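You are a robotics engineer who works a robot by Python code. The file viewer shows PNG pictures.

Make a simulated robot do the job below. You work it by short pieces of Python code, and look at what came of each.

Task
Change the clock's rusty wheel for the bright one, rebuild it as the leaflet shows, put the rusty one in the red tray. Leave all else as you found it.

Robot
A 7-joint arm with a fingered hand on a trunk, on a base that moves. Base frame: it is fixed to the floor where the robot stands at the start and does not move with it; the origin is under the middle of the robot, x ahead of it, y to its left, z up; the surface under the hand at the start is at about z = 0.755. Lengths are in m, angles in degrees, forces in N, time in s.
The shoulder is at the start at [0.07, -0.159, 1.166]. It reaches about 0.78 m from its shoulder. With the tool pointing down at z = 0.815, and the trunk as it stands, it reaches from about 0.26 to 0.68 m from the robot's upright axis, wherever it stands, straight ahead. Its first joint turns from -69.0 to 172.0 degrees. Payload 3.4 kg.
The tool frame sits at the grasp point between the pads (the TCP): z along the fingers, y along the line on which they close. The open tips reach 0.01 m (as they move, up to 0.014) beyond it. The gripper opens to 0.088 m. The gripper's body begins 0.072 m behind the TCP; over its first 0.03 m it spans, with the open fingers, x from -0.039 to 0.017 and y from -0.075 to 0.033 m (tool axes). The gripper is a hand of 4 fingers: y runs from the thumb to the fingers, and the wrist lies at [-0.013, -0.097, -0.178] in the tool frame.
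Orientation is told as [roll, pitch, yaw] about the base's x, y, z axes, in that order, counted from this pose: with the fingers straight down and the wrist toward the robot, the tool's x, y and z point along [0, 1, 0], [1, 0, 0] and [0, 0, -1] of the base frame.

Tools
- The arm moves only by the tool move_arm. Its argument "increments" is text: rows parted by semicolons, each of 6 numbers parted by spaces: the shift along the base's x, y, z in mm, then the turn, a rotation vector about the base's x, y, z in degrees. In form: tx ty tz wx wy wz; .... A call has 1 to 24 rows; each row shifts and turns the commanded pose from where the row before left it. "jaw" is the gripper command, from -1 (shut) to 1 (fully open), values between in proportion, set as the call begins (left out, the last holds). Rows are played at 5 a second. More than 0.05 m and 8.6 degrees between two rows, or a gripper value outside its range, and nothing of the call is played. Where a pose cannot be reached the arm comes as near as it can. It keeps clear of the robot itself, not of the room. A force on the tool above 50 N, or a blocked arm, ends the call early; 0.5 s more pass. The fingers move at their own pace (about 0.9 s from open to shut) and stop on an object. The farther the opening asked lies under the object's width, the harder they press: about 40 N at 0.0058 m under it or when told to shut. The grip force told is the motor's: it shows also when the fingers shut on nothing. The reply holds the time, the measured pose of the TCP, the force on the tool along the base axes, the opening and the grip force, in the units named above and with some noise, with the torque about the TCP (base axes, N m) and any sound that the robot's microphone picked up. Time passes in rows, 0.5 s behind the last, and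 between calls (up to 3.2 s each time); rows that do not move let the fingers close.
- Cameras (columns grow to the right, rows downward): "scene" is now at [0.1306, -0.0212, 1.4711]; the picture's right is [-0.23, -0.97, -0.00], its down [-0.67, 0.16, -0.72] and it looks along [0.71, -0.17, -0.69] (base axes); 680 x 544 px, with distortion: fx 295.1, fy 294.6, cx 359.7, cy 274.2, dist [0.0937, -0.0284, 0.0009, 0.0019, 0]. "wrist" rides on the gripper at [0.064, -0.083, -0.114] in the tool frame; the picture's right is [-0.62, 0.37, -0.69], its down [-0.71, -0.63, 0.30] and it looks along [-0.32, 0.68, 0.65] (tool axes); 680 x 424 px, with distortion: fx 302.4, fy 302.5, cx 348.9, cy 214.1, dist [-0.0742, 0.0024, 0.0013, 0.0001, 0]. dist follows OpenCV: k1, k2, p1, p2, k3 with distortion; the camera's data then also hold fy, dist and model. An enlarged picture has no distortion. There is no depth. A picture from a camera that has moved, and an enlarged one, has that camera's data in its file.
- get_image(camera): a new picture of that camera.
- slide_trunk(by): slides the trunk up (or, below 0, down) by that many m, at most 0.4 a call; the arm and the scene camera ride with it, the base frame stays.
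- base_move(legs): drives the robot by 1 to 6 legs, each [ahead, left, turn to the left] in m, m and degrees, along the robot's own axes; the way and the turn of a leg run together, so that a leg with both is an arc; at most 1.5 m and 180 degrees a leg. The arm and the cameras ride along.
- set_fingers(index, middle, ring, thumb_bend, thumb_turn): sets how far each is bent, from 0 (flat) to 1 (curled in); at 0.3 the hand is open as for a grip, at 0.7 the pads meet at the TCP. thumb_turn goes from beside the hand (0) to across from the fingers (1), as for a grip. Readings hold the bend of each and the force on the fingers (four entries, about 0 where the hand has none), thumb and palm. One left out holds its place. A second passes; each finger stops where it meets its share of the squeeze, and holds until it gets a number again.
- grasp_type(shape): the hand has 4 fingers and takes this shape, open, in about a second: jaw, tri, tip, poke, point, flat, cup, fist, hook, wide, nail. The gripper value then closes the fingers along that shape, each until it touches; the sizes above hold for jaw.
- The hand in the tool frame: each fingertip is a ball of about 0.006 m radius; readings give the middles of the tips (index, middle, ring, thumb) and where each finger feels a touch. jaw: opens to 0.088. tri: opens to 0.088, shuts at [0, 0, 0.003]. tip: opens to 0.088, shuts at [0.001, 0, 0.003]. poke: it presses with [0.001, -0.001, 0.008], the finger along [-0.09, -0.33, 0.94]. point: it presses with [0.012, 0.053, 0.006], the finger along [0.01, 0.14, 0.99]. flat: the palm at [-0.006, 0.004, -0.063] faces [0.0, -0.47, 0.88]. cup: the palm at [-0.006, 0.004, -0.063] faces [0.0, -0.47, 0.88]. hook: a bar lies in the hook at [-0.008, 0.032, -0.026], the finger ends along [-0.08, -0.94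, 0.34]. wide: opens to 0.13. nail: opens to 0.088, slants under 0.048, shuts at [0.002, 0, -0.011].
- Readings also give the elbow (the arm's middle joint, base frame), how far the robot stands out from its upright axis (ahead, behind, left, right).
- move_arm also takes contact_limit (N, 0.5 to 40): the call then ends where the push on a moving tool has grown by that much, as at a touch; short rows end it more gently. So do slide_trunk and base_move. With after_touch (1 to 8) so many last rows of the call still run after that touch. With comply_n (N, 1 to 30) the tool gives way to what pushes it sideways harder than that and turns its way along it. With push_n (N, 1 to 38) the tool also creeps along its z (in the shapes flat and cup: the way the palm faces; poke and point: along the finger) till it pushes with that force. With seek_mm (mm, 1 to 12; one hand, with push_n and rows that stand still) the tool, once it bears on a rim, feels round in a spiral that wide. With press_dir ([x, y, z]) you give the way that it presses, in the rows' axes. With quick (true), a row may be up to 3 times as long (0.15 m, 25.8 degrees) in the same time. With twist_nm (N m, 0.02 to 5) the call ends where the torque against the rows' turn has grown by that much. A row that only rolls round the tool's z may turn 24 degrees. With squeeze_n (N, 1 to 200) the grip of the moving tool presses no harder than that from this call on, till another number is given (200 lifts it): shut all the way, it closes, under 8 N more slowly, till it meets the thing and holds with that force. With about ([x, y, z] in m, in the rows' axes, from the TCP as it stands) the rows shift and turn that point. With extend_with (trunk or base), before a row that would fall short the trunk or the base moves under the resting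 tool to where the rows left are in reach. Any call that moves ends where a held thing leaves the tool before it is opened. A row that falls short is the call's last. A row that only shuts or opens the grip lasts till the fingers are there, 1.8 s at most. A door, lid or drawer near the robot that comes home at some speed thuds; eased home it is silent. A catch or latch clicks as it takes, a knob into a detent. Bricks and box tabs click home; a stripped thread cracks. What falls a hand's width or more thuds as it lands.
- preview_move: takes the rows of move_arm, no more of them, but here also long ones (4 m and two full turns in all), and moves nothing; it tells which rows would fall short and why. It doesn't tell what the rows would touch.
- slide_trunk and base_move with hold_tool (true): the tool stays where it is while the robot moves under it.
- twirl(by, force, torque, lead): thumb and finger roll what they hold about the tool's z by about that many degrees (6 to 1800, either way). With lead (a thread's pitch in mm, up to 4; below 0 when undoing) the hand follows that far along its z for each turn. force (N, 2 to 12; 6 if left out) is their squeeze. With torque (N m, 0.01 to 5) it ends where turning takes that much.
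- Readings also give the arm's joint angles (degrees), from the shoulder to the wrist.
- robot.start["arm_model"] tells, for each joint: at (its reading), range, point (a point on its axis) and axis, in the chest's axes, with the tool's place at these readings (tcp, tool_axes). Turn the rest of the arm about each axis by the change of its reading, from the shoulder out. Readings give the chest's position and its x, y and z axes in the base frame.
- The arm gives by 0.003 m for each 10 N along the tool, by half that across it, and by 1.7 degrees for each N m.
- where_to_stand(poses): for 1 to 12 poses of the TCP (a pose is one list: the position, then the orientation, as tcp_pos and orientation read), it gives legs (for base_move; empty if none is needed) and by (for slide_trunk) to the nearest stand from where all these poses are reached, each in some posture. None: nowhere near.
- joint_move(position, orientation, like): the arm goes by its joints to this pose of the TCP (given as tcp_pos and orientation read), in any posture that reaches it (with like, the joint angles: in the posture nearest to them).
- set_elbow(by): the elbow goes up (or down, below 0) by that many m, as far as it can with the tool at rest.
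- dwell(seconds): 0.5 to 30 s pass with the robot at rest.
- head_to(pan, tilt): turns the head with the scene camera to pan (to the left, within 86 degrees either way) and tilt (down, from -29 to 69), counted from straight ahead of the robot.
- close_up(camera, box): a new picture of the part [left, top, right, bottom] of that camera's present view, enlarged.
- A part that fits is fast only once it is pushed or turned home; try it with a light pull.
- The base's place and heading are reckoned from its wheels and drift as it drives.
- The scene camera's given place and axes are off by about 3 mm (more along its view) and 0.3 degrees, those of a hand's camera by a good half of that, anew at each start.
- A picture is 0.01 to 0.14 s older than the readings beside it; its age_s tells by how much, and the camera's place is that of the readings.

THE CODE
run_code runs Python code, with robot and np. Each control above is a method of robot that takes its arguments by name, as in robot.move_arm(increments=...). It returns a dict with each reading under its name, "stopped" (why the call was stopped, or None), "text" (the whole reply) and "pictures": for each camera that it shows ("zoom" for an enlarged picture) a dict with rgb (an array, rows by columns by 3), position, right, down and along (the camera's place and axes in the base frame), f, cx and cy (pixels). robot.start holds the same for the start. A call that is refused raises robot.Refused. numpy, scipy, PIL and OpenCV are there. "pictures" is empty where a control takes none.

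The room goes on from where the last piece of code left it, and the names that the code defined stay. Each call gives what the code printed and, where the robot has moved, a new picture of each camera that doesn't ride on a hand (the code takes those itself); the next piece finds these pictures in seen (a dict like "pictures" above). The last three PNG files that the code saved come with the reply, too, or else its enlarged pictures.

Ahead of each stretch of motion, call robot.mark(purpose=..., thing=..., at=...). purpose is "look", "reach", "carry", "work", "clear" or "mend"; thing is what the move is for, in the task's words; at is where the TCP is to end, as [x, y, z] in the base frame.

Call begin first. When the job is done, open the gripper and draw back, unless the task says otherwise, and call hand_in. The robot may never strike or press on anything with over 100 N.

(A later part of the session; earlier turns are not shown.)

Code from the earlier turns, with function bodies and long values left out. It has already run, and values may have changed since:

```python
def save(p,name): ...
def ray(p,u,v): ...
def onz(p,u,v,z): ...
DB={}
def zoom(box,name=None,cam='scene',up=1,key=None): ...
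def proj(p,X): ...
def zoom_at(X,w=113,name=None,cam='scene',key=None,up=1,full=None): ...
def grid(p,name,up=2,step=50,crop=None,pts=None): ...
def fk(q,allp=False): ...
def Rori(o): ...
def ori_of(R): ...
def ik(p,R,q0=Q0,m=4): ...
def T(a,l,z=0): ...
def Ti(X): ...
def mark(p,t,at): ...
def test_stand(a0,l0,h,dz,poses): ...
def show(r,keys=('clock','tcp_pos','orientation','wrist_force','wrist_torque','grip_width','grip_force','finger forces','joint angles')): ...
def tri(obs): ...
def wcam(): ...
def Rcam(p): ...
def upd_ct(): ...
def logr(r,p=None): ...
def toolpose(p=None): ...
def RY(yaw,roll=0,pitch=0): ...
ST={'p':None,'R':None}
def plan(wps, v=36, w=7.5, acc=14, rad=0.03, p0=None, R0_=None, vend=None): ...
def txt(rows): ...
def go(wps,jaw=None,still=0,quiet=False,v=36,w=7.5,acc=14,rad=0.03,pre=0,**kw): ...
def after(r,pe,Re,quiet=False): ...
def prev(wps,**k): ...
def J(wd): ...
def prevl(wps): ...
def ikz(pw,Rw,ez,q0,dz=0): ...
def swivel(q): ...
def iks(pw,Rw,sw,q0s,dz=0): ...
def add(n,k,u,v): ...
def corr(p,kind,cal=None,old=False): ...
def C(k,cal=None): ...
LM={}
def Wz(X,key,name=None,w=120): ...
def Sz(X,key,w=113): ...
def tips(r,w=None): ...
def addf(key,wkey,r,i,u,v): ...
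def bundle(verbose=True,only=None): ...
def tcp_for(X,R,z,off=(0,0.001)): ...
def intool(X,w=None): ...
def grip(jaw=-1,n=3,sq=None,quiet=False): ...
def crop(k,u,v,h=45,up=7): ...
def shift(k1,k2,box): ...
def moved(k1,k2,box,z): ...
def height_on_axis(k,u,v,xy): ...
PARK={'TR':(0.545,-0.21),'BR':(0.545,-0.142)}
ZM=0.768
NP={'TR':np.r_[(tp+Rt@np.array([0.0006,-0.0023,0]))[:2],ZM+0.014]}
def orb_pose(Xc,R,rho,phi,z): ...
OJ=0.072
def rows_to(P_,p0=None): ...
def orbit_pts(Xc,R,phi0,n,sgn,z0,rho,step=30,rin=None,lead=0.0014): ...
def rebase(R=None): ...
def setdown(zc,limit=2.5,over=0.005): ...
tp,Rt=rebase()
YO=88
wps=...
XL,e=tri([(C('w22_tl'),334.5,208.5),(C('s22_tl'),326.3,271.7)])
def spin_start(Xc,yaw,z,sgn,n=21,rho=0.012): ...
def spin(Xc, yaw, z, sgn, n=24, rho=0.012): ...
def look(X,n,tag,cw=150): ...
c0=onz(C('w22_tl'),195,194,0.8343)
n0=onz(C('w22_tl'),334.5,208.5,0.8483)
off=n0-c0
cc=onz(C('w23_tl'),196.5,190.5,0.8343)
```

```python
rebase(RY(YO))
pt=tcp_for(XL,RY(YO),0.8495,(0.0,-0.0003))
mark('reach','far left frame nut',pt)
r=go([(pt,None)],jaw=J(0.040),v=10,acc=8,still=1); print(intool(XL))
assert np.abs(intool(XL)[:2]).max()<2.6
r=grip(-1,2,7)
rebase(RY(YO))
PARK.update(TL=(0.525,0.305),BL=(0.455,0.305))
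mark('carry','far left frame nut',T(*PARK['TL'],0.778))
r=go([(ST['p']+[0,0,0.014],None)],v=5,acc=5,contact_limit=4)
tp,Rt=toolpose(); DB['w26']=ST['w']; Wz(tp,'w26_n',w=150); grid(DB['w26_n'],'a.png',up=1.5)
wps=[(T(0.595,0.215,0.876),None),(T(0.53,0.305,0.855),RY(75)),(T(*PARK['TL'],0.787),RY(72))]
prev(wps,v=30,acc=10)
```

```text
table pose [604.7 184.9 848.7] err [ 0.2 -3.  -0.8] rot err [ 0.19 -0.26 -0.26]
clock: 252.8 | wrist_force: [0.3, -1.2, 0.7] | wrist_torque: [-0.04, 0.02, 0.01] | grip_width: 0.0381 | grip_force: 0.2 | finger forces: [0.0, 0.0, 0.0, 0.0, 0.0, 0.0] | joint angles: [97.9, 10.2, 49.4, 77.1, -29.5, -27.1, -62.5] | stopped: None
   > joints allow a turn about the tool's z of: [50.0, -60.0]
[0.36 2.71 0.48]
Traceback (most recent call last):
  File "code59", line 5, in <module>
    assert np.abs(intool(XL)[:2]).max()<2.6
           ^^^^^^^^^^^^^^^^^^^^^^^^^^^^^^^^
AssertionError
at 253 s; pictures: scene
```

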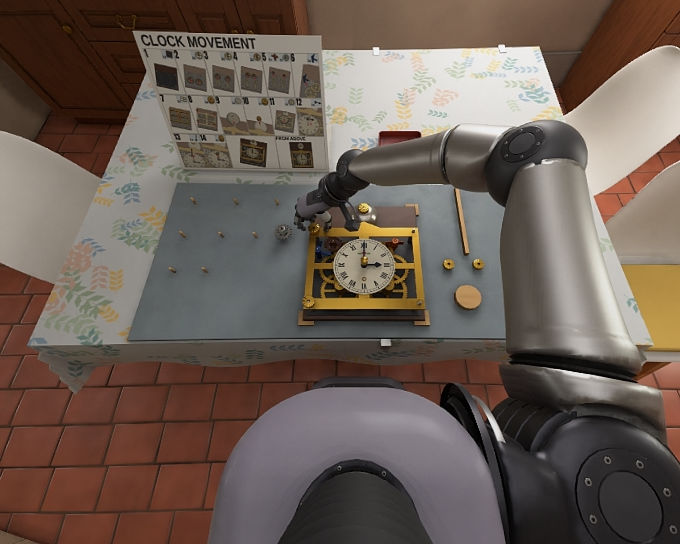

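```python
tp,Rt=rebase(RY(YO))
r=go([(tp+Rt@np.array([0.0003,0.0026,0]),None)],jaw=-1,v=3,acc=3,still=1,squeeze_n=7); print(r['fingertips'])
PARK.update(TL=(0.525,0.305),BL=(0.455,0.305))
mark('carry','far left frame nut',T(*PARK['TL'],0.778))
r=go([(ST['p']+[0,0,0.014],None)],v=5,acc=5,contact_limit=4)
tp,Rt=toolpose(); DB['w26']=ST['w']; Wz(tp,'w26_n',w=150); grid(DB['w26_n'],'a.png',up=1.5)
wps=[(T(0.595,0.215,0.876),None),(T(0.53,0.305,0.855),RY(75)),(T(*PARK['TL'],0.787),RY(72))]
prev(wps,v=30,acc=10)
```

```text
table pose [604.2 189.  847.8] err [-0.3  1.6 -0.9] rot err [ 0.21 -0.21 -0.37]
clock: 254.0 | wrist_force: [0.9, -0.8, 1.2] | wrist_torque: [0.03, -0.01, 0.0] | grip_width: 0.0227 | grip_force: 7.1 | finger forces: [4.9, 0.1, 0.0, 0.0, 5.0, 0.0] | joint angles: [97.8, 9.7, 49.4, 76.8, -29.4, -27.0, -62.3] | stopped: None
   > touch: [[-0.0008, 0.0118, 0.0031], -, -, [0.0012, -0.0139, 0.0015]]
   > joints allow a turn about the tool's z of: [50.0, -60.0]
[[-0.0004, 0.0141, 0.0031], [-0.0084, -0.0032, -0.0414], [-0.0211, -0.0066, -0.0488], [-0.0007, -0.018, 0.0019]]
table pose [602.8 187.  861.5] err [-1.7 -0.5 -1.2] rot err [ 0.29 -0.11 -0.35]
clock: 255.3 | wrist_force: [-0.4, 1.0, 0.2] | wrist_torque: [0.03, 0.02, 0.0] | grip_width: 0.021 | grip_force: 6.7 | finger forces: [6.2, 0.0, 0.0, 0.0, 6.3, 0.0] | joint angles: [100.0, 10.2, 49.4, 78.4, -29.1, -27.5, -61.3] | stopped: None
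   > touch: [[-0.0014, 0.0123, 0.003], -, -, [0.0026, -0.0134, 0.0016]]
   > joints allow a turn about the tool's z of: [50.0, -60.0]
10 every row is in reach
fingertips at the last pose, as now bent (base frame): [[0.58, 0.216, 0.783], [0.578, 0.197, 0.835], [0.589, 0.189, 0.841], [0.563, 0.187, 0.783]]
at 255 s; pictures: scene, a.png
```

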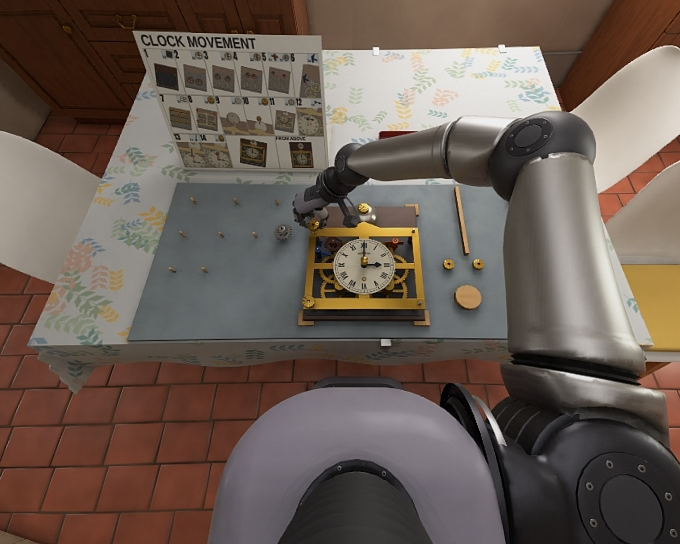

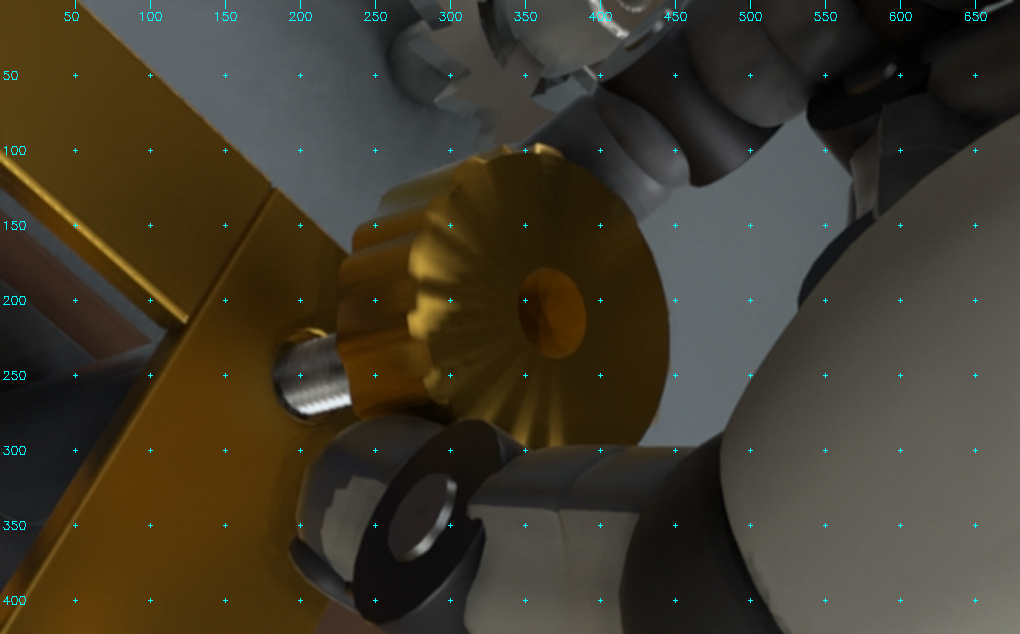

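```python
r=go(wps,v=30,acc=10)
r=setdown(0.777)
tp,Rt=toolpose(); DB['w27']=ST['w']; Wz(tp,'w27_n',w=150); grid(DB['w27_n'],'a.png',up=1.5)
```

```text
table pose [523.8 306.3 787.2] err [-1.2  1.3  0.2] rot err [-0.04 -0.47 -0.29]
clock: 257.8 | wrist_force: [-0.4, -0.9, -0.3] | wrist_torque: [-0.03, 0.0, 0.01] | grip_width: 0.0205 | grip_force: 6.9 | finger forces: [6.1, 0.0, 0.1, 0.0, 6.1, 0.0] | joint angles: [101.7, -22.1, 31.3, 79.1, -18.2, 3.3, -31.8] | stopped: None
   > touch: [[-0.0021, 0.012, 0.0032], -, -, [0.0012, -0.0136, 0.0036]]
   > joints allow a turn about the tool's z of: [0.0, -60.0]
table pose [523.9 307.7 777. ] err [-1.1  2.7  5. ] rot err [ 0.03 -0.48 -0.22]
clock: 259.6 | wrist_force: [-0.1, 0.1, -0.3] | wrist_torque: [-0.01, 0.01, -0.04] | grip_width: 0.0217 | grip_force: 7.2 | finger forces: [6.2, 0.0, 0.1, 0.1, 6.3, 0.0] | joint angles: [99.7, -22.3, 30.6, 77.6, -18.7, 3.5, -32.1] | stopped: stopped in row 6: the force on the tool changed by as much as was asked; the commanded pose now lies on the row's line, as far along as the tool got
   > touch: [[-0.001, 0.012, 0.0032], -, -, [0.0014, -0.0146, 0.0013]]
   > joints allow a turn about the tool's z of: [0.0, -60.0]
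   > stopped in row 6: the force on the tool changed by as much as was asked; the commanded pose now lies on the row's line, as far along as the tool got
at 260 s; pictures: scene, a.png
```

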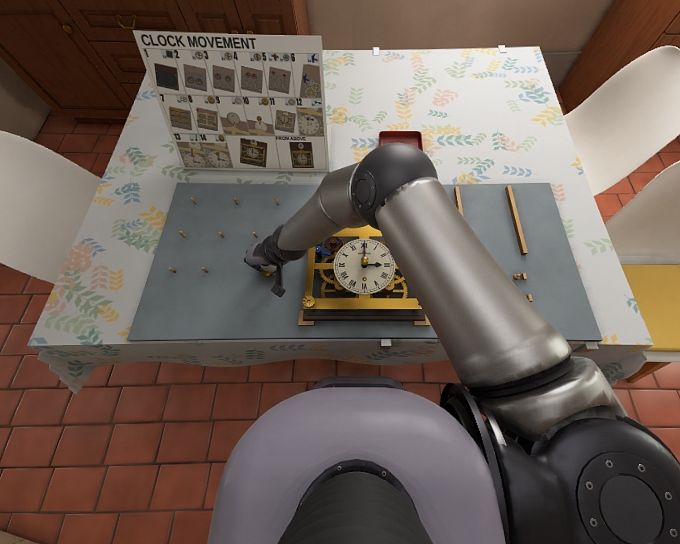

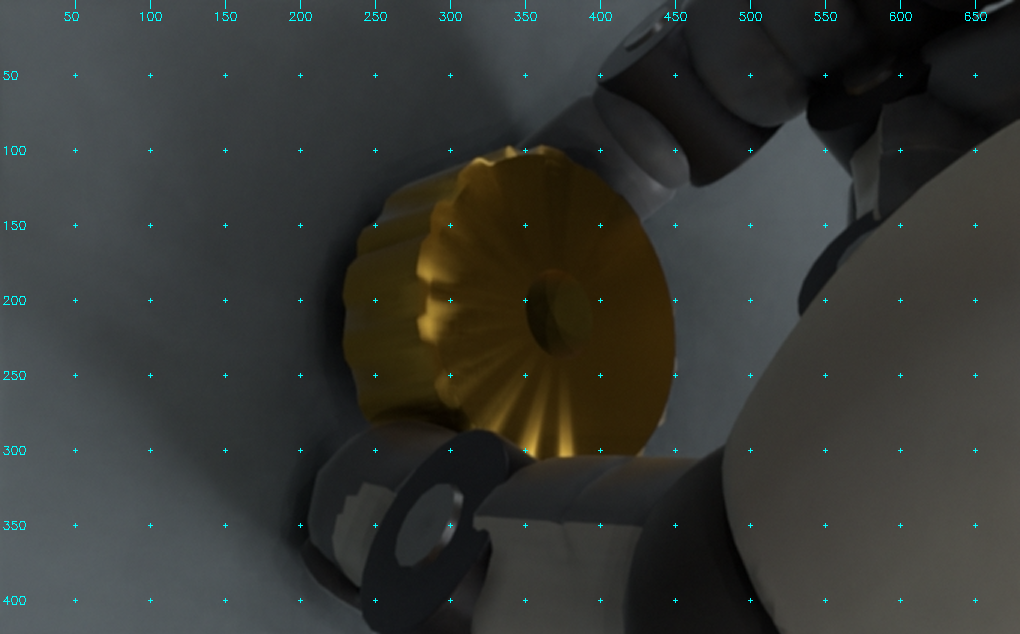

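```python
tp,Rt=rebase()
NP['TL']=np.r_[(tp+Rt@np.array([0.0,-0.0015,0]))[:2],ZM+0.014]
XBL=LM['nutBL']+T(-0.0008,-0.0006,0.001)
YO=85
wps=[(tp+[0,0,0.03],RY(72)),(T(0.49,0.27,0.885),RY(78)),(orb_pose(XBL,RY(YO),0.025,YO,0.885),RY(YO)),(orb_pose(XBL,RY(YO),0.025,YO,0.860),RY(YO))]
prev(wps,v=30,acc=10)
mark('clear','far left frame nut',tp+[0,0,0.04])
r=go(wps[:1],jaw=J(0.040),pre=2,v=20,acc=10,quiet=True)
mark('reach','near left frame nut',orb_pose(XBL,RY(YO),0.025,YO,0.848))
r=go(wps[1:],jaw=J(OJ),v=32,acc=12,still=1); print(r['fingertips'],r['elbow'])
look(XBL,28,'bl')
```

```text
12 every row is in reach
fingertips at the last pose, as now bent (base frame): [[0.452, 0.101, 0.856], [0.455, 0.083, 0.908], [0.467, 0.077, 0.914], [0.443, 0.069, 0.857]]
table pose [422.9 168.8 860.6] err [-0.1 -1.7  0.6] rot err [-0.05  0.54 -0.13]
clock: 264.5 | wrist_force: [0.0, -0.4, -0.2] | wrist_torque: [0.0, 0.03, -0.01] | grip_width: 0.0705 | grip_force: 0.0 | finger forces: [0.1, 0.0, 0.0, 0.1, 0.0, 0.0] | joint angles: [121.4, 2.6, 32.6, 124.6, -30.1, 12.2, -41.4] | stopped: None
   > joints allow a turn about the tool's z of: [40.0, -190.0]
[[0.001, 0.0411, 0.0033], [-0.0065, -0.0032, -0.0388], [-0.0212, -0.0063, -0.0463], [-0.0004, -0.0427, 0.0022]] [0.4072, -0.1516, 1.2937]
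at 264 s; pictures: scene, a.png, b.png
```

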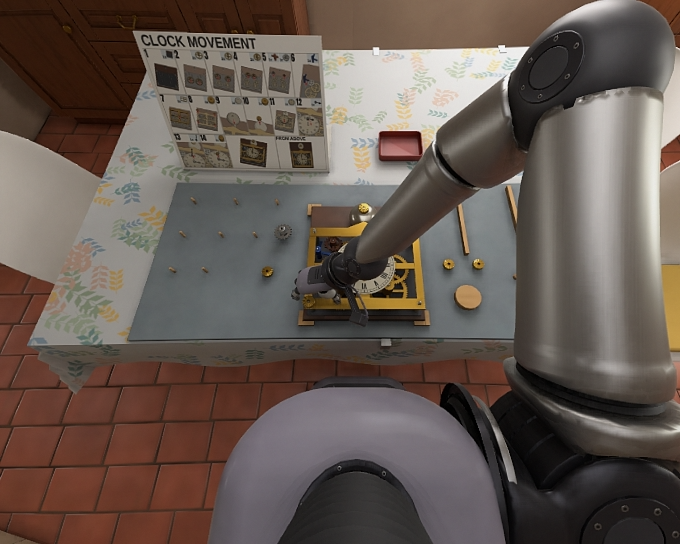

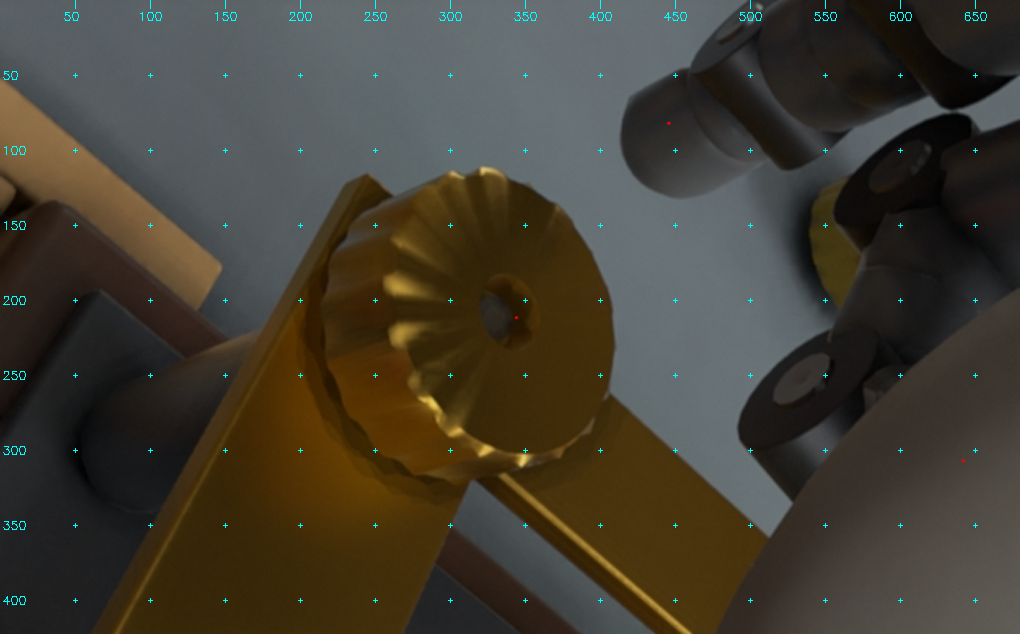

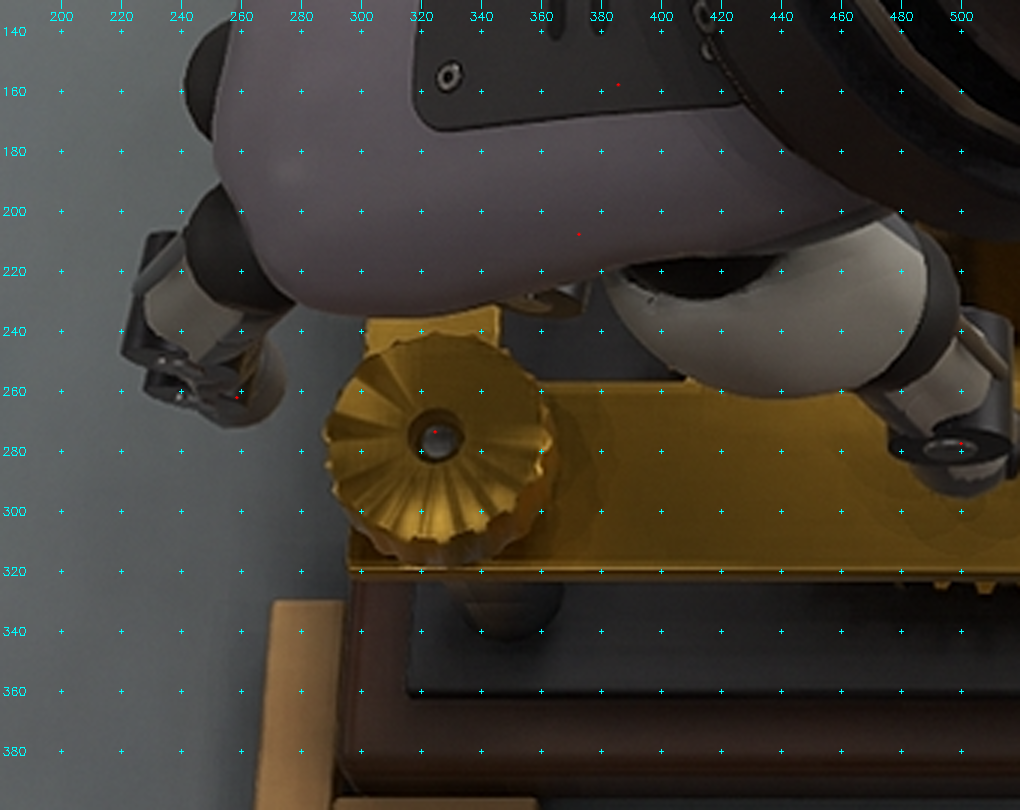

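```python
XBL,e=tri([(C('w28_bl'),339,207.5),(C('s28_bl'),324.7,274.5)]); print(Ti(XBL)*1000,e)
mark('work','near left frame nut',orb_pose(XBL,RY(YO),0.012,YO,0.848))
spin_start(XBL,YO,XBL[2]-0.001,+1)
def spin(Xc,yaw,dz,sgn,n=24,rho=0.012):
    PP=orbit_pts(Xc,RY(yaw),yaw,n,sgn,ST['p'][2]+dz,rho,step=30,lead=0)
    r=robot.move_arm(increments=txt(rows_to(PP))); after(r,PP[-1],RY(yaw)); return r
spin(XBL,YO,0.001,+1); spin(XBL,YO,0.001,+1)
look(XBL,29,'bl')
```

```text
[423.756019   188.22506014 848.48329289] [np.float64(0.23), np.float64(0.23)]
table pose [422.9 157.1 847.6] err [ 1.5 -0.4 -0.9] rot err [ 0.12  0.17 -0.34]
clock: 269.8 | wrist_force: [1.5, 0.4, 0.1] | wrist_torque: [-0.02, -0.01, -0.05] | grip_width: 0.0708 | grip_force: 0.0 | finger forces: [1.6, 0.0, 0.0, 0.0, 0.1, 0.1] | joint angles: [119.4, 3.4, 30.2, 125.0, -32.8, 14.6, -41.6] | stopped: None
   > touch: [[0.0025, 0.043, -0.0033], -, -, -]
   > joints allow a turn about the tool's z of: [60.0, -190.0]
table pose [421.8 158.3 847.5] err [ 0.4  0.8 -2. ] rot err [ 0.17  0.18 -0.37]
clock: 275.3 | wrist_force: [3.3, 1.2, -0.3] | wrist_torque: [-0.03, -0.01, -0.08] | grip_width: 0.0712 | grip_force: 0.1 | finger forces: [3.2, 0.1, 0.0, 0.1, 0.1, 0.0] | joint angles: [119.9, 3.0, 30.1, 125.1, -33.4, 14.8, -40.4] | stopped: None
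   > touch: [[0.0019, 0.0429, -0.0032], -, -, -]
   > joints allow a turn about the tool's z of: [50.0, -190.0]
table pose [422.5 158.2 847.8] err [ 1.1  0.6 -2.7] rot err [ 0.12  0.23 -0.24]
clock: 280.8 | wrist_force: [1.5, 2.5, 0.8] | wrist_torque: [0.02, -0.04, -0.05] | grip_width: 0.0717 | grip_force: 0.1 | finger forces: [2.8, 0.0, 0.0, 0.0, 0.0, 0.0] | joint angles: [120.2, 3.0, 30.1, 125.2, -34.4, 14.7, -39.3] | stopped: None
   > touch: [[0.0018, 0.043, -0.0029], -, -, -]
   > joints allow a turn about the tool's z of: [50.0, -190.0]
at 281 s; pictures: scene, a.png, b.png
```

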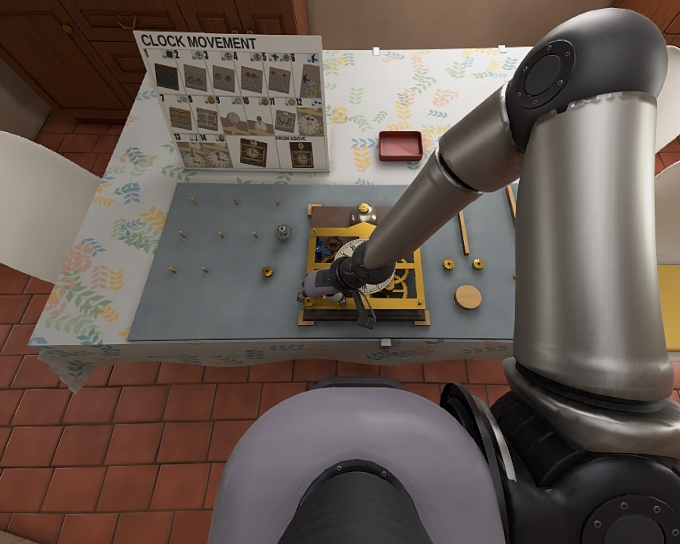

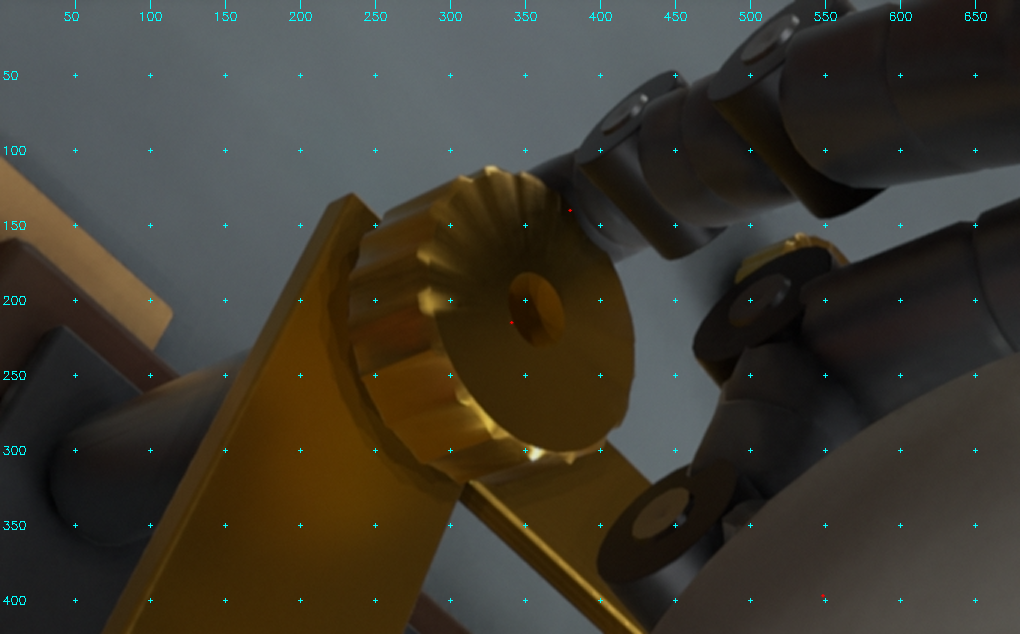

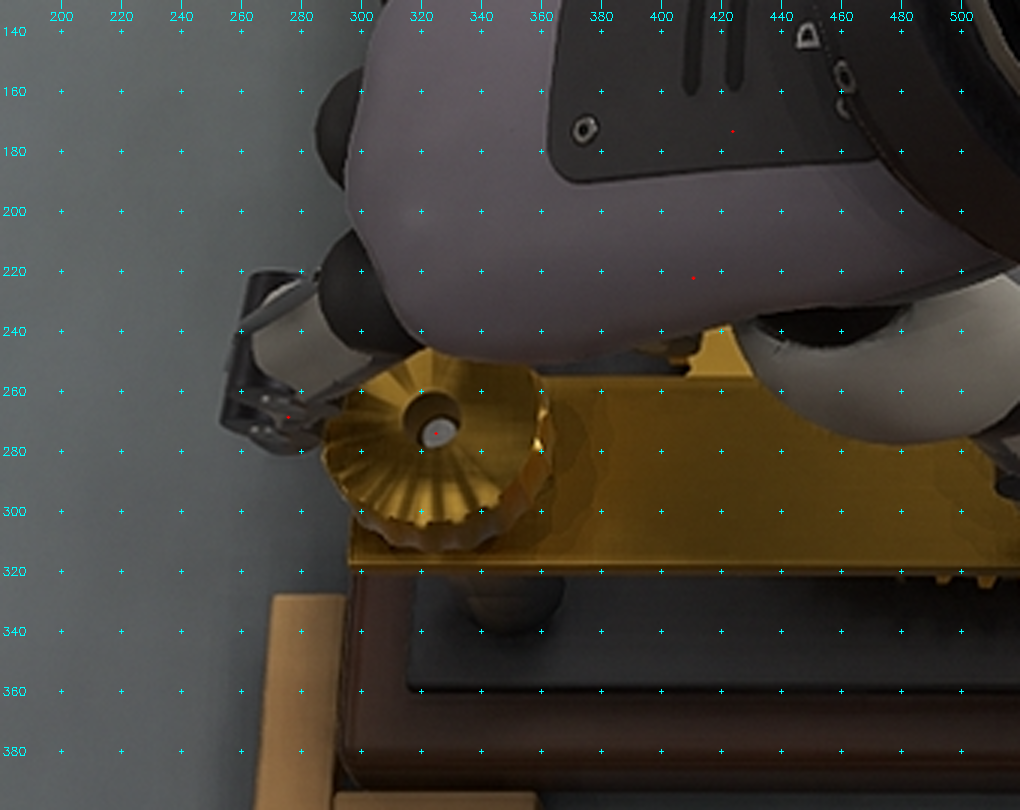

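```python
c0=onz(C('w28_bl'),245,116.5,0.8345); n0=onz(C('w28_bl'),339,207.5,0.8485); off=n0-c0
cc=onz(C('w29_bl'),235,128.5,0.8345); h=height_on_axis('w29_bl',358,206.5,cc+off); print(h)
spin(XBL,YO,0.0015,+1,n=24 if h[0]<852.6 else 12,rho=0.0115)
look(XBL,30,'bl')
```

```text
(np.float64(852.3695516804189), np.float64(0.07955989020746367))
table pose [420.9 157.5 852.3] err [-0.4  0.5  0.3] rot err [ 0.18  0.08 -0.13]
clock: 286.3 | wrist_force: [0.8, 3.4, 0.6] | wrist_torque: [-0.02, 0.01, -0.04] | grip_width: 0.0728 | grip_force: 0.2 | finger forces: [3.9, 0.0, 0.1, 0.0, 0.1, 0.1] | joint angles: [120.7, 3.0, 30.1, 125.4, -35.2, 14.6, -38.3] | stopped: None
   > touch: [[0.0028, 0.0422, -0.0032], -, -, -]
   > joints allow a turn about the tool's z of: [50.0, -190.0]
at 286 s; pictures: scene, a.png, b.png
```

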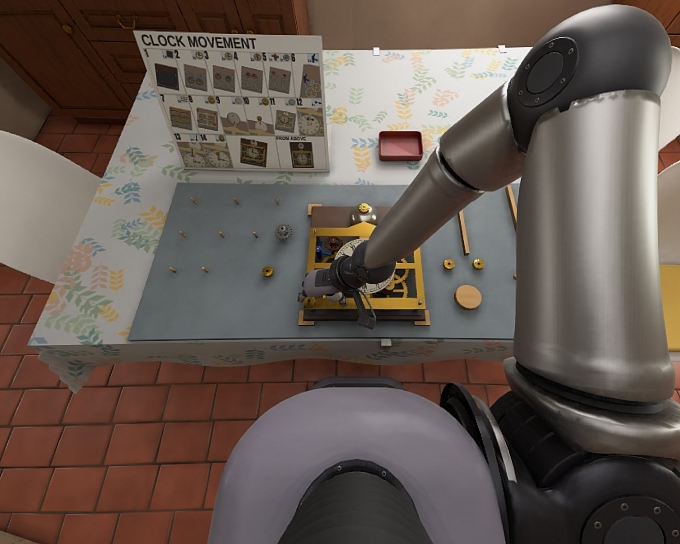

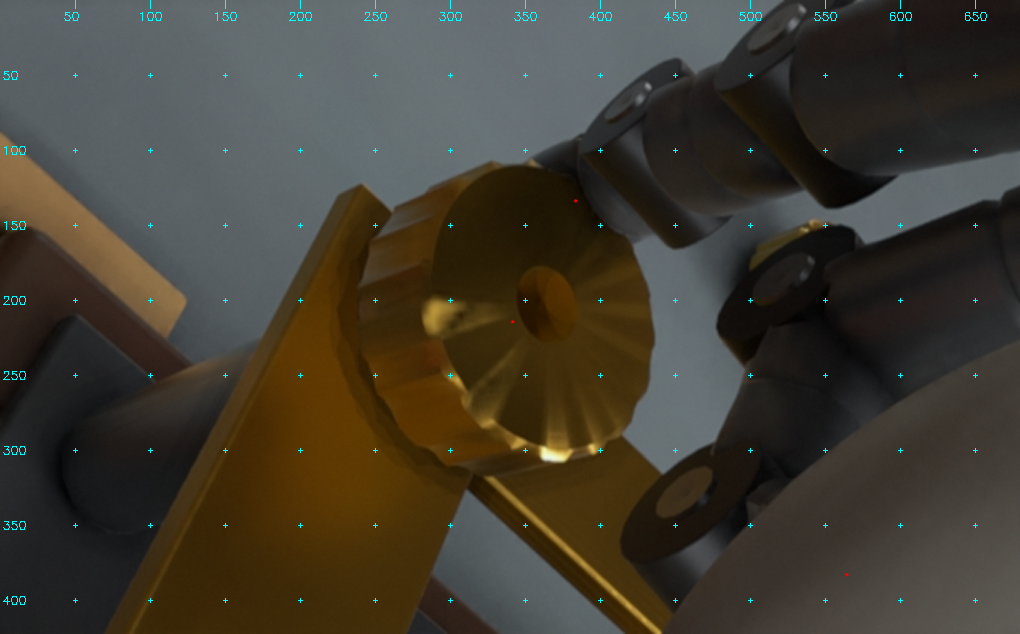

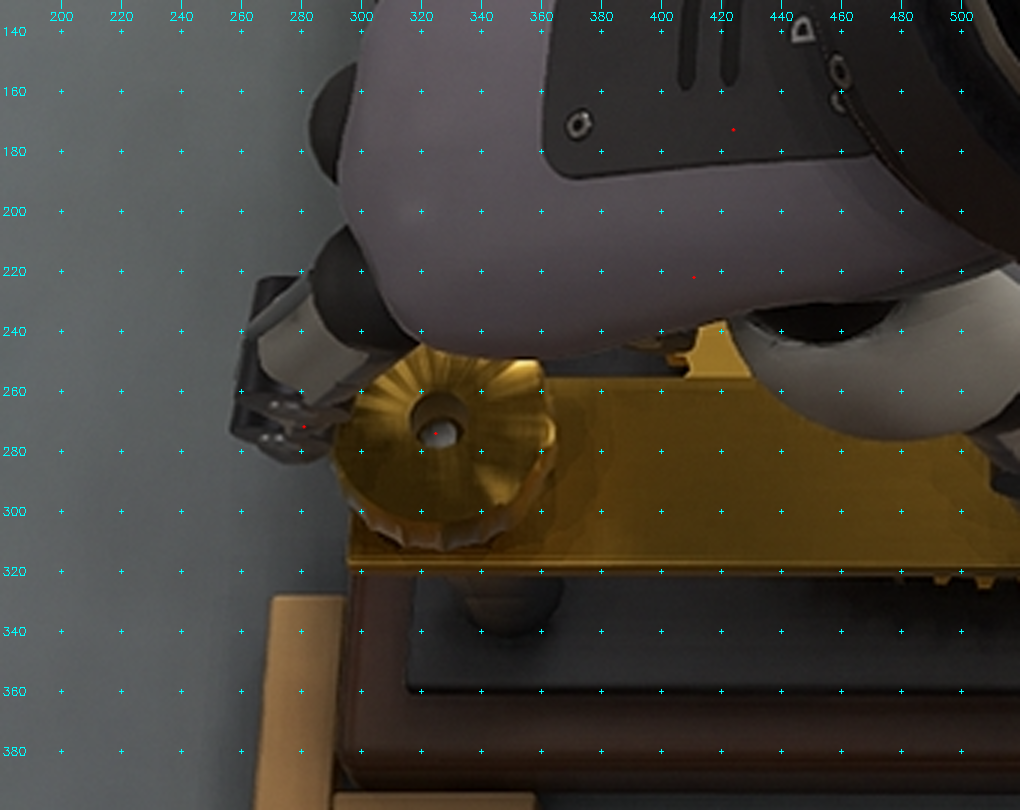

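```python
pt=tcp_for(XBL,RY(YO),0.8490,(0.0,-0.0003))
mark('reach','near left frame nut',pt)
r=go([(pt,None)],jaw=J(0.038),v=10,acc=8); print(intool(XBL))
assert np.abs(intool(XBL)[:2]).max()<3
r=grip(-1,2,7)
mark('carry','near left frame nut',T(*PARK['BL'],0.778))
r=go([(ST['p']+[0,0,0.014],None)],v=5,acc=5,contact_limit=4)
tp,Rt=toolpose(); DB['w31']=ST['w']; Wz(tp,'w31_n',w=150); grid(DB['w31_n'],'a.png',up=1.5)
wps=[(T(0.43,0.215,0.872),None),(T(0.455,0.30,0.852),RY(85)),(T(*PARK['BL'],0.787),RY(85))]
prev(wps,v=30,acc=10)
```

```text
table pose [424.5 187.5 846. ] err [ 0.7 -1.  -3. ] rot err [ 0.11  0.22 -0.23]
clock: 287.9 | wrist_force: [0.0, -0.4, 0.5] | wrist_torque: [0.0, -0.01, -0.01] | grip_width: 0.0383 | grip_force: 0.1 | finger forces: [0.0, 0.0, 0.1, 0.0, 0.0, 0.1] | joint angles: [119.6, -2.9, 32.6, 121.0, -31.8, 14.4, -36.5] | stopped: None
   > joints allow a turn about the tool's z of: [30.0, -190.0]
[ 0.81  0.61 -2.48]
table pose [424.3 187.5 845.8] err [ 0.5 -1.  -3.2] rot err [ 0.11  0.22 -0.21]
clock: 289.8 | wrist_force: [-0.8, 0.1, -0.2] | wrist_torque: [0.0, -0.03, 0.02] | grip_width: 0.0213 | grip_force: 6.8 | finger forces: [5.5, 0.0, 0.0, 0.1, 5.3, 0.1] | joint angles: [119.6, -2.9, 32.6, 121.0, -31.8, 14.4, -36.5] | stopped: None
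   > mean force: [-0.08, 0.19, -0.02]
   > touch: [[0.0013, 0.012, 0.0034], -, -, [-0.0006, -0.0133, 0.0015]]
   > joints allow a turn about the tool's z of: [30.0, -190.0]
   tips [[0.0001, 0.0144, 0.0027], [-0.0077, -0.0031, -0.0471], [-0.0208, -0.0057, -0.0522], [0.0003, -0.0175, 0.0021]]
table pose [424.6 188.1 861.7] err [ 0.8 -0.5 -1.3] rot err [ 0.2   0.14 -0.14]
clock: 291.1 | wrist_force: [0.4, 0.2, -0.4] | wrist_torque: [-0.02, 0.01, 0.0] | grip_width: 0.0213 | grip_force: 7.3 | finger forces: [5.4, 0.0, 0.0, 0.1, 5.3, 0.0] | joint angles: [122.2, -1.9, 33.8, 122.5, -31.4, 13.1, -35.9] | stopped: None
   > touch: [[0.0002, 0.0126, 0.0031], -, -, [-0.0009, -0.0123, 0.0025]]
   > joints allow a turn about the tool's z of: [30.0, -190.0]
9 every row is in reach
fingertips at the last pose, as now bent (base frame): [[0.509, 0.228, 0.782], [0.512, 0.21, 0.834], [0.525, 0.204, 0.839], [0.5, 0.197, 0.783]]
at 291 s; pictures: scene, a.png
```

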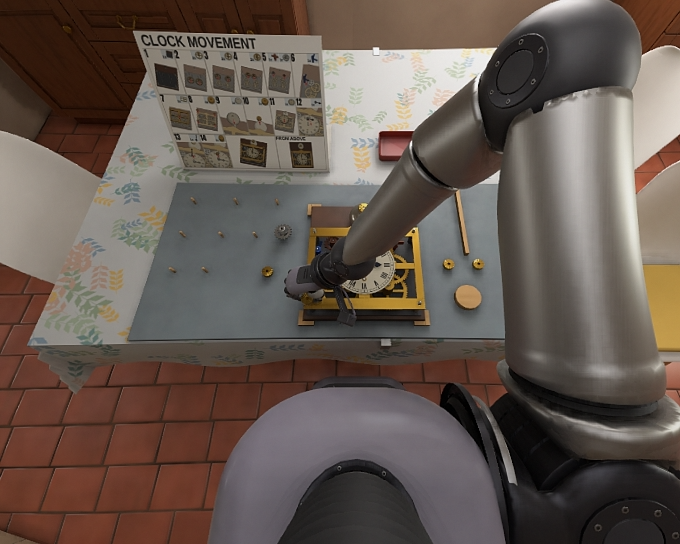

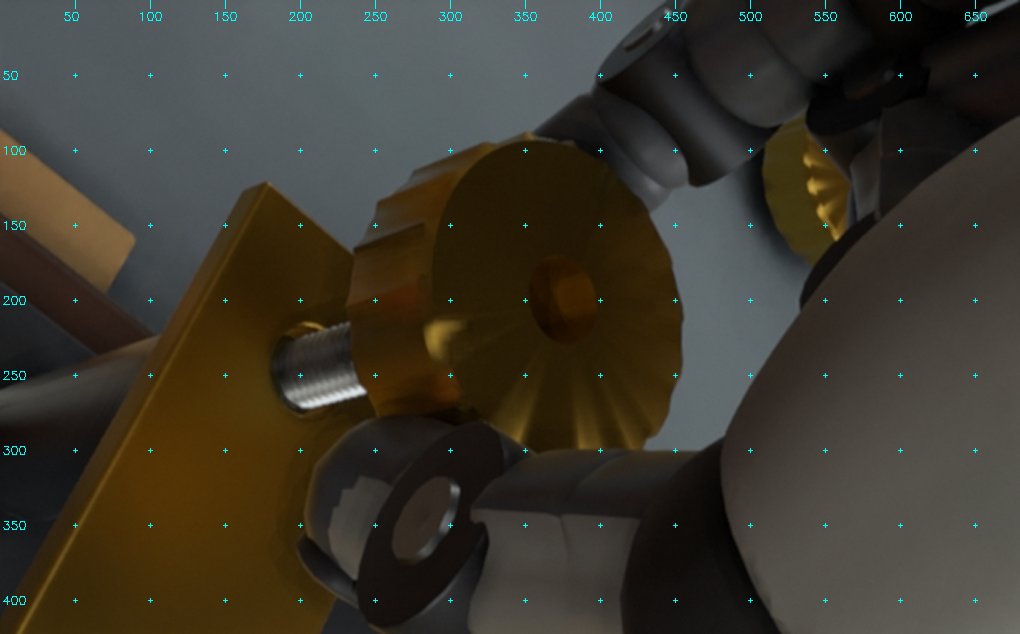

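```python
r=go(wps,v=30,acc=10)
r=setdown(0.776)
tp,Rt=toolpose(); DB['w32']=ST['w']; Wz(tp,'w32_n',w=150); grid(DB['w32_n'],'a.png',up=1.5)
```

```text
table pose [455.7 304.7 785.1] err [ 0.7 -0.3 -1.9] rot err [ 0.04  0.15 -0.1 ]
clock: 293.4 | wrist_force: [-0.4, -0.7, -0.3] | wrist_torque: [0.0, 0.0, -0.01] | grip_width: 0.0213 | grip_force: 7.0 | finger forces: [5.4, 0.1, 0.0, 0.0, 5.5, 0.0] | joint angles: [102.9, -20.8, 35.0, 89.2, -28.4, 5.2, -33.0] | stopped: None
   > touch: [[0.001, 0.0124, 0.0032], -, -, [-0.0012, -0.0131, 0.0023]]
   > joints allow a turn about the tool's z of: [0.0, -70.0]
table pose [455.4 305.3 778.7] err [0.4 0.3 7.7] rot err [-0.    0.25 -0.23]
clock: 295.0 | wrist_force: [-0.2, 0.4, 0.0] | wrist_torque: [0.02, -0.02, 0.0] | grip_width: 0.0211 | grip_force: 7.4 | finger forces: [5.6, 0.0, 0.0, 0.1, 5.6, 0.0] | joint angles: [101.4, -21.1, 34.4, 88.1, -28.8, 5.5, -33.2] | stopped: stopped in row 5: the force on the tool changed by as much as was asked; the commanded pose now lies on the row's line, as far along as the tool got
   > touch: [[0.001, 0.0108, 0.0031], -, -, [-0.0011, -0.0124, 0.0018]]
   > joints allow a turn about the tool's z of: [0.0, -70.0]
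   > stopped in row 5: the force on the tool changed by as much as was asked; the commanded pose now lies on the row's line, as far along as the tool got
at 295 s; pictures: scene, a.png
```

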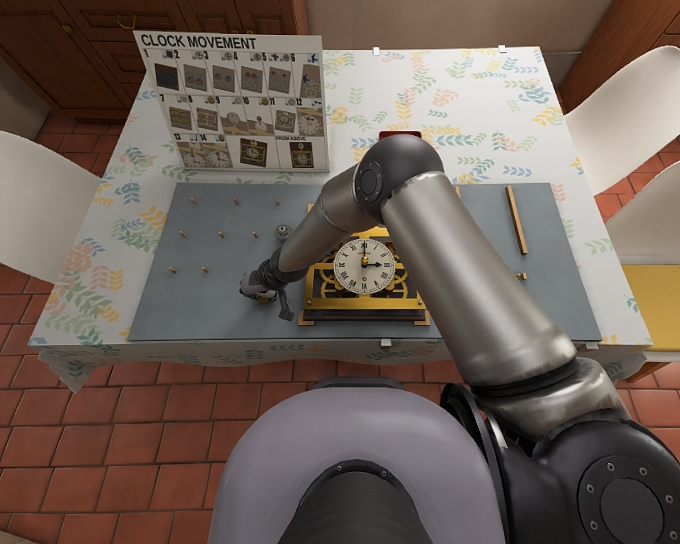

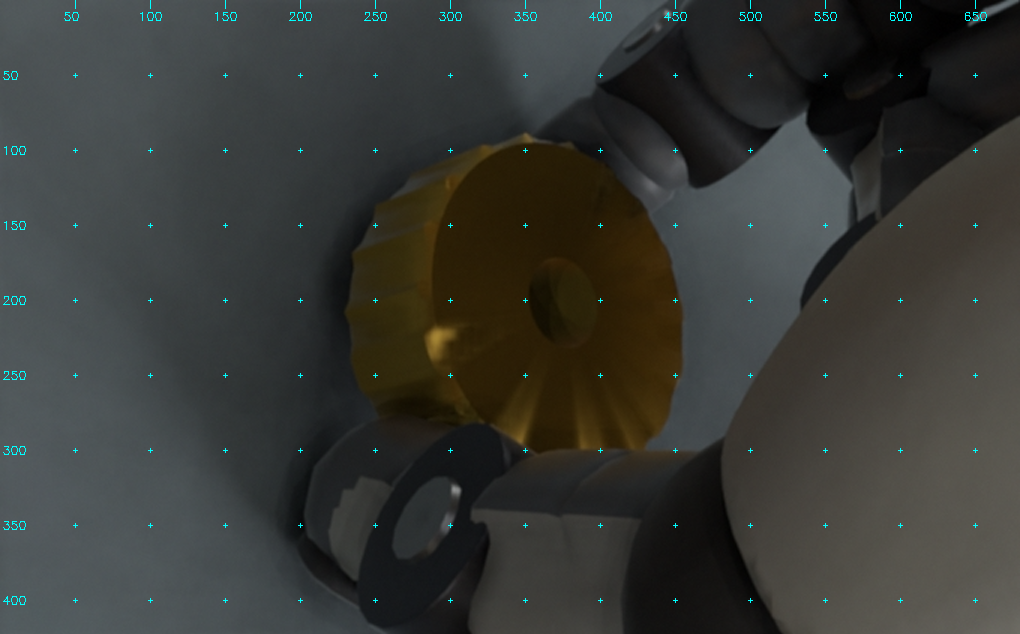

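```python
tp,Rt=rebase()
NP['BL']=np.r_[(tp+Rt@np.array([0.0,-0.001,0]))[:2],ZM+0.014]
XC=T(0.5148,0.0697,0.865)
YF=45
wps=[(tp+[0,0,0.035],RY(85)),(T(0.465,0.285,0.895),RY(80)),(np.r_[XC[:2],0.905],RY(YF)),(np.r_[XC[:2],0.882],RY(YF))]
prev(wps,v=32,acc=12)
print(prevl([(wps[1][0],wps[1][1]),(wps[2][0],wps[2][1]),(np.r_[XC[:2],0.858],None),(np.r_[XC[:2],0.89],None),(T(0.68,-0.263,0.89),None),(T(0.68,-0.263,0.806),None)]))
mark('clear','near left frame nut',tp+[0,0,0.04])
r=go(wps[:1],jaw=J(0.040),pre=2,v=20,acc=10,quiet=True)
mark('reach','clock frame with dial, by its centre cap',np.r_[XC[:2],0.858])
r=robot.grasp_type(shape='tri')
r=go(wps[1:],jaw=J(0.034),v=32,acc=12,still=1); print(r['fingertips'],r['elbow'])
look(XC,33,'c',cw=180)
grid(DB['w33_c'],'a.png',up=2,pts=proj(C('w33_c'),np.vstack([tips(r),XC])))
```

```text
14 every row is in reach
fingertips at the last pose, as now bent (base frame): [[0.532, -0.02, 0.877], [0.522, -0.036, 0.929], [0.528, -0.048, 0.935], [0.505, -0.039, 0.878]]
every row is in reach
table pose [515.   68.3 880.4] err [ 0.2 -1.4 -1.6] rot err [ 0.17 -0.27  0.16]
clock: 301.5 | wrist_force: [0.5, 0.7, -0.1] | wrist_torque: [-0.01, 0.01, -0.02] | grip_width: 0.0341 | grip_force: 0.1 | finger forces: [0.0, 0.0, 0.0, 0.1, 0.1, 0.1] | joint angles: [131.8, 6.6, 17.1, 127.6, -18.4, 23.5, -24.0] | stopped: None
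   > joints allow a turn about the tool's z of: [40.0, -200.0]
[[0.0064, 0.0227, 0.0027], [-0.007, 0.0226, 0.003], [-0.0207, -0.0061, -0.046], [0.0002, -0.0241, 0.003]] [0.379, -0.1717, 1.3346]
at 302 s; pictures: scene, b.png, a.png
```

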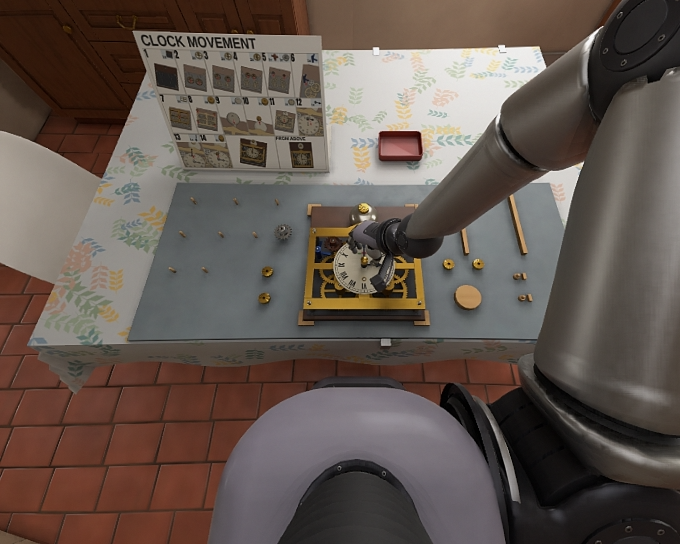

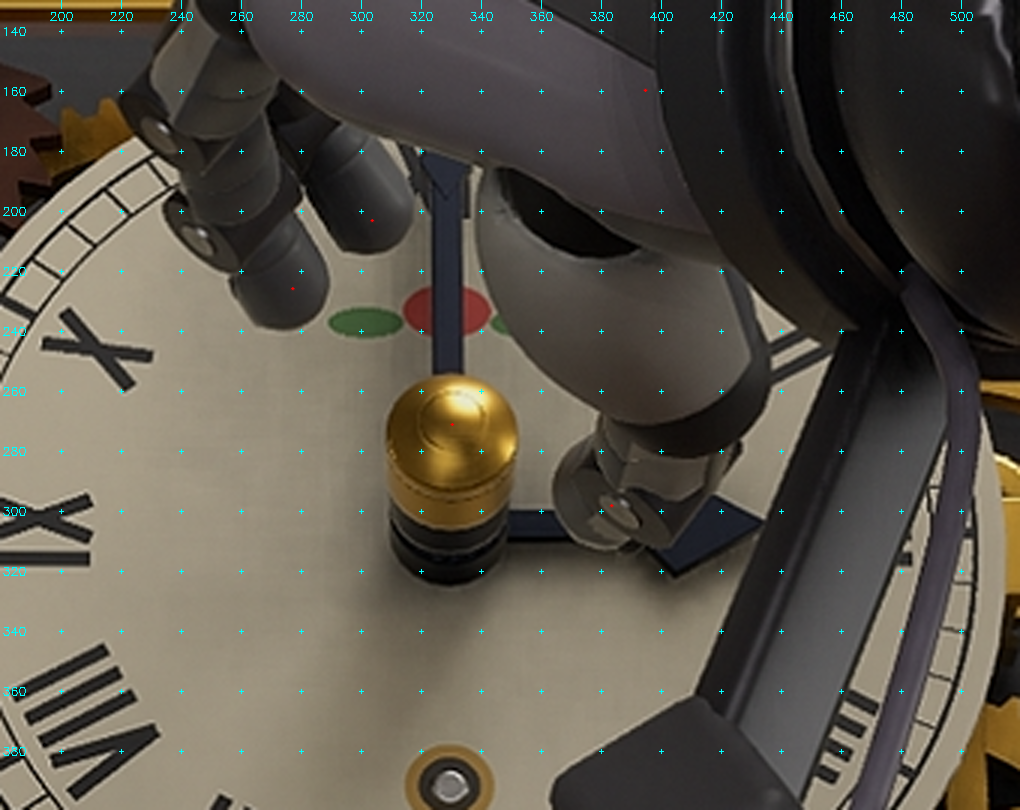

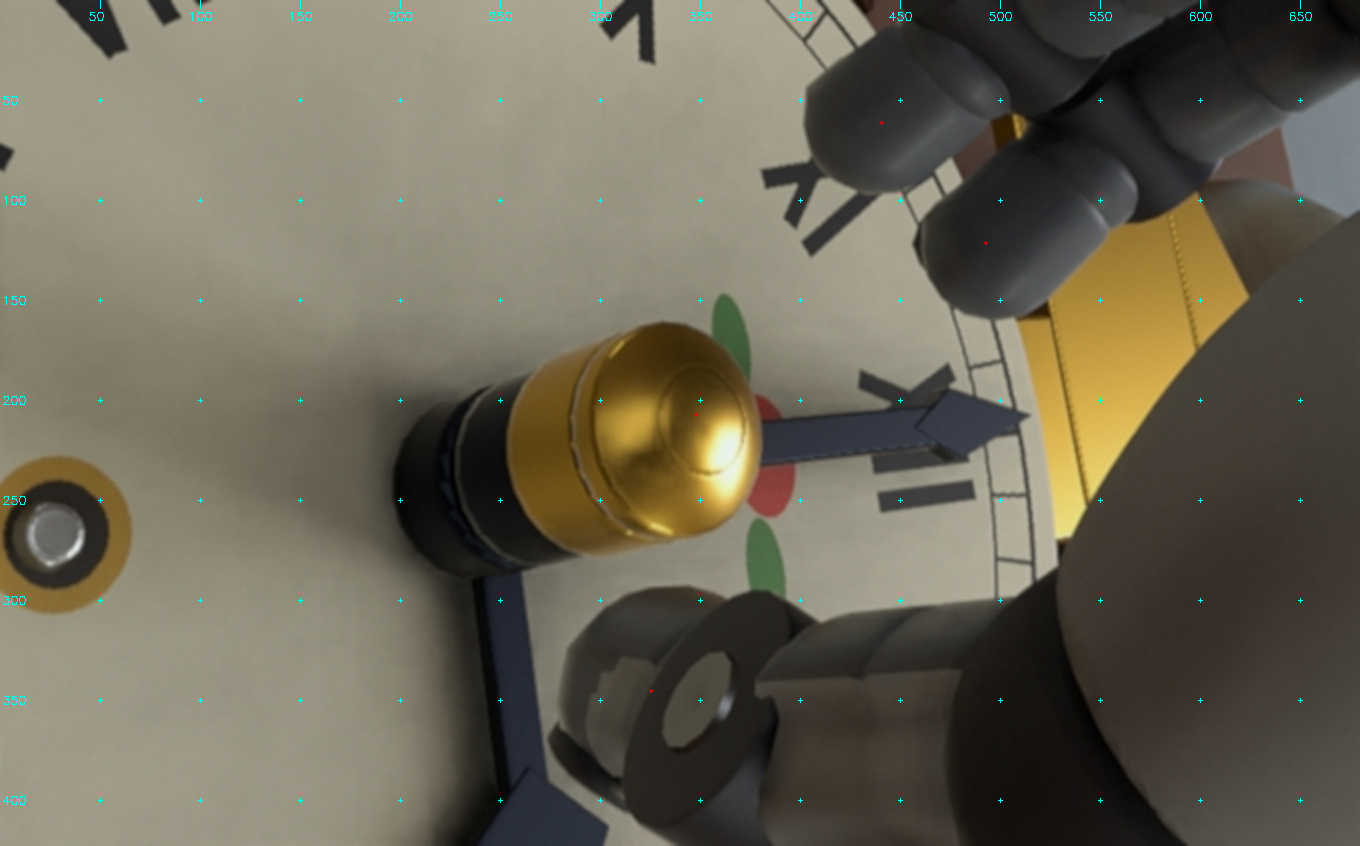

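```python
XC,e=tri([(C('w33_c'),351,209.5),(C('s33_c'),331,269.5)]); print(Ti(XC)*1000,e,intool(XC))
cw=C('w33_c'); dv=cw['position'][:2]-XC[:2]; dv/=np.linalg.norm(dv)
print('radius',108/2/cw['f']*np.linalg.norm(cw['position']-XC)*1000)
for n,(u,v) in dict(hb=(197,245),ht=(220,236),mb=(227,232),cb=(253,222),ct=(286,213),dome=(297,211)).items(): print(n,height_on_axis('w33_c',u,v,XC[:2]+dv*0.008))
zoom([298,198,411,288],key='s33_tl'); zoom([322,198,435,288],key='s33_tr'); zoom([294,240,407,330],key='s33_bl'); zoom([324,240,437,330],key='s33_br')
zoom([235,230,348,320],key='s33_pkl'); Sz((NP['TR']+NP['BR'])/2,'s33_pkr')
grid(DB['s33_bl'],'a.png'); grid(DB['s33_tr'],'b.png'); grid(DB['s33_pkl'],'c.png')
```

```text
[515.6102068   69.36618614 864.67092008] [np.float64(0.07), np.float64(0.07)] [ 0.35  1.13 15.72]
radius 8.264995809877647
hb (np.float64(834.9927403673162), np.float64(1.201553711000165))
ht (np.float64(841.9299730579127), np.float64(1.5398952738005451))
mb (np.float64(844.063649548872), np.float64(1.826509313600444))
cb (np.float64(851.383819464722), np.float64(2.1538112850579565))
ct (np.float64(859.8814664852277), np.float64(2.029821526255512))
dome (np.float64(862.5280283007954), np.float64(1.8522622608167527))
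at 302 s; pictures: a.png, b.png, c.png
```

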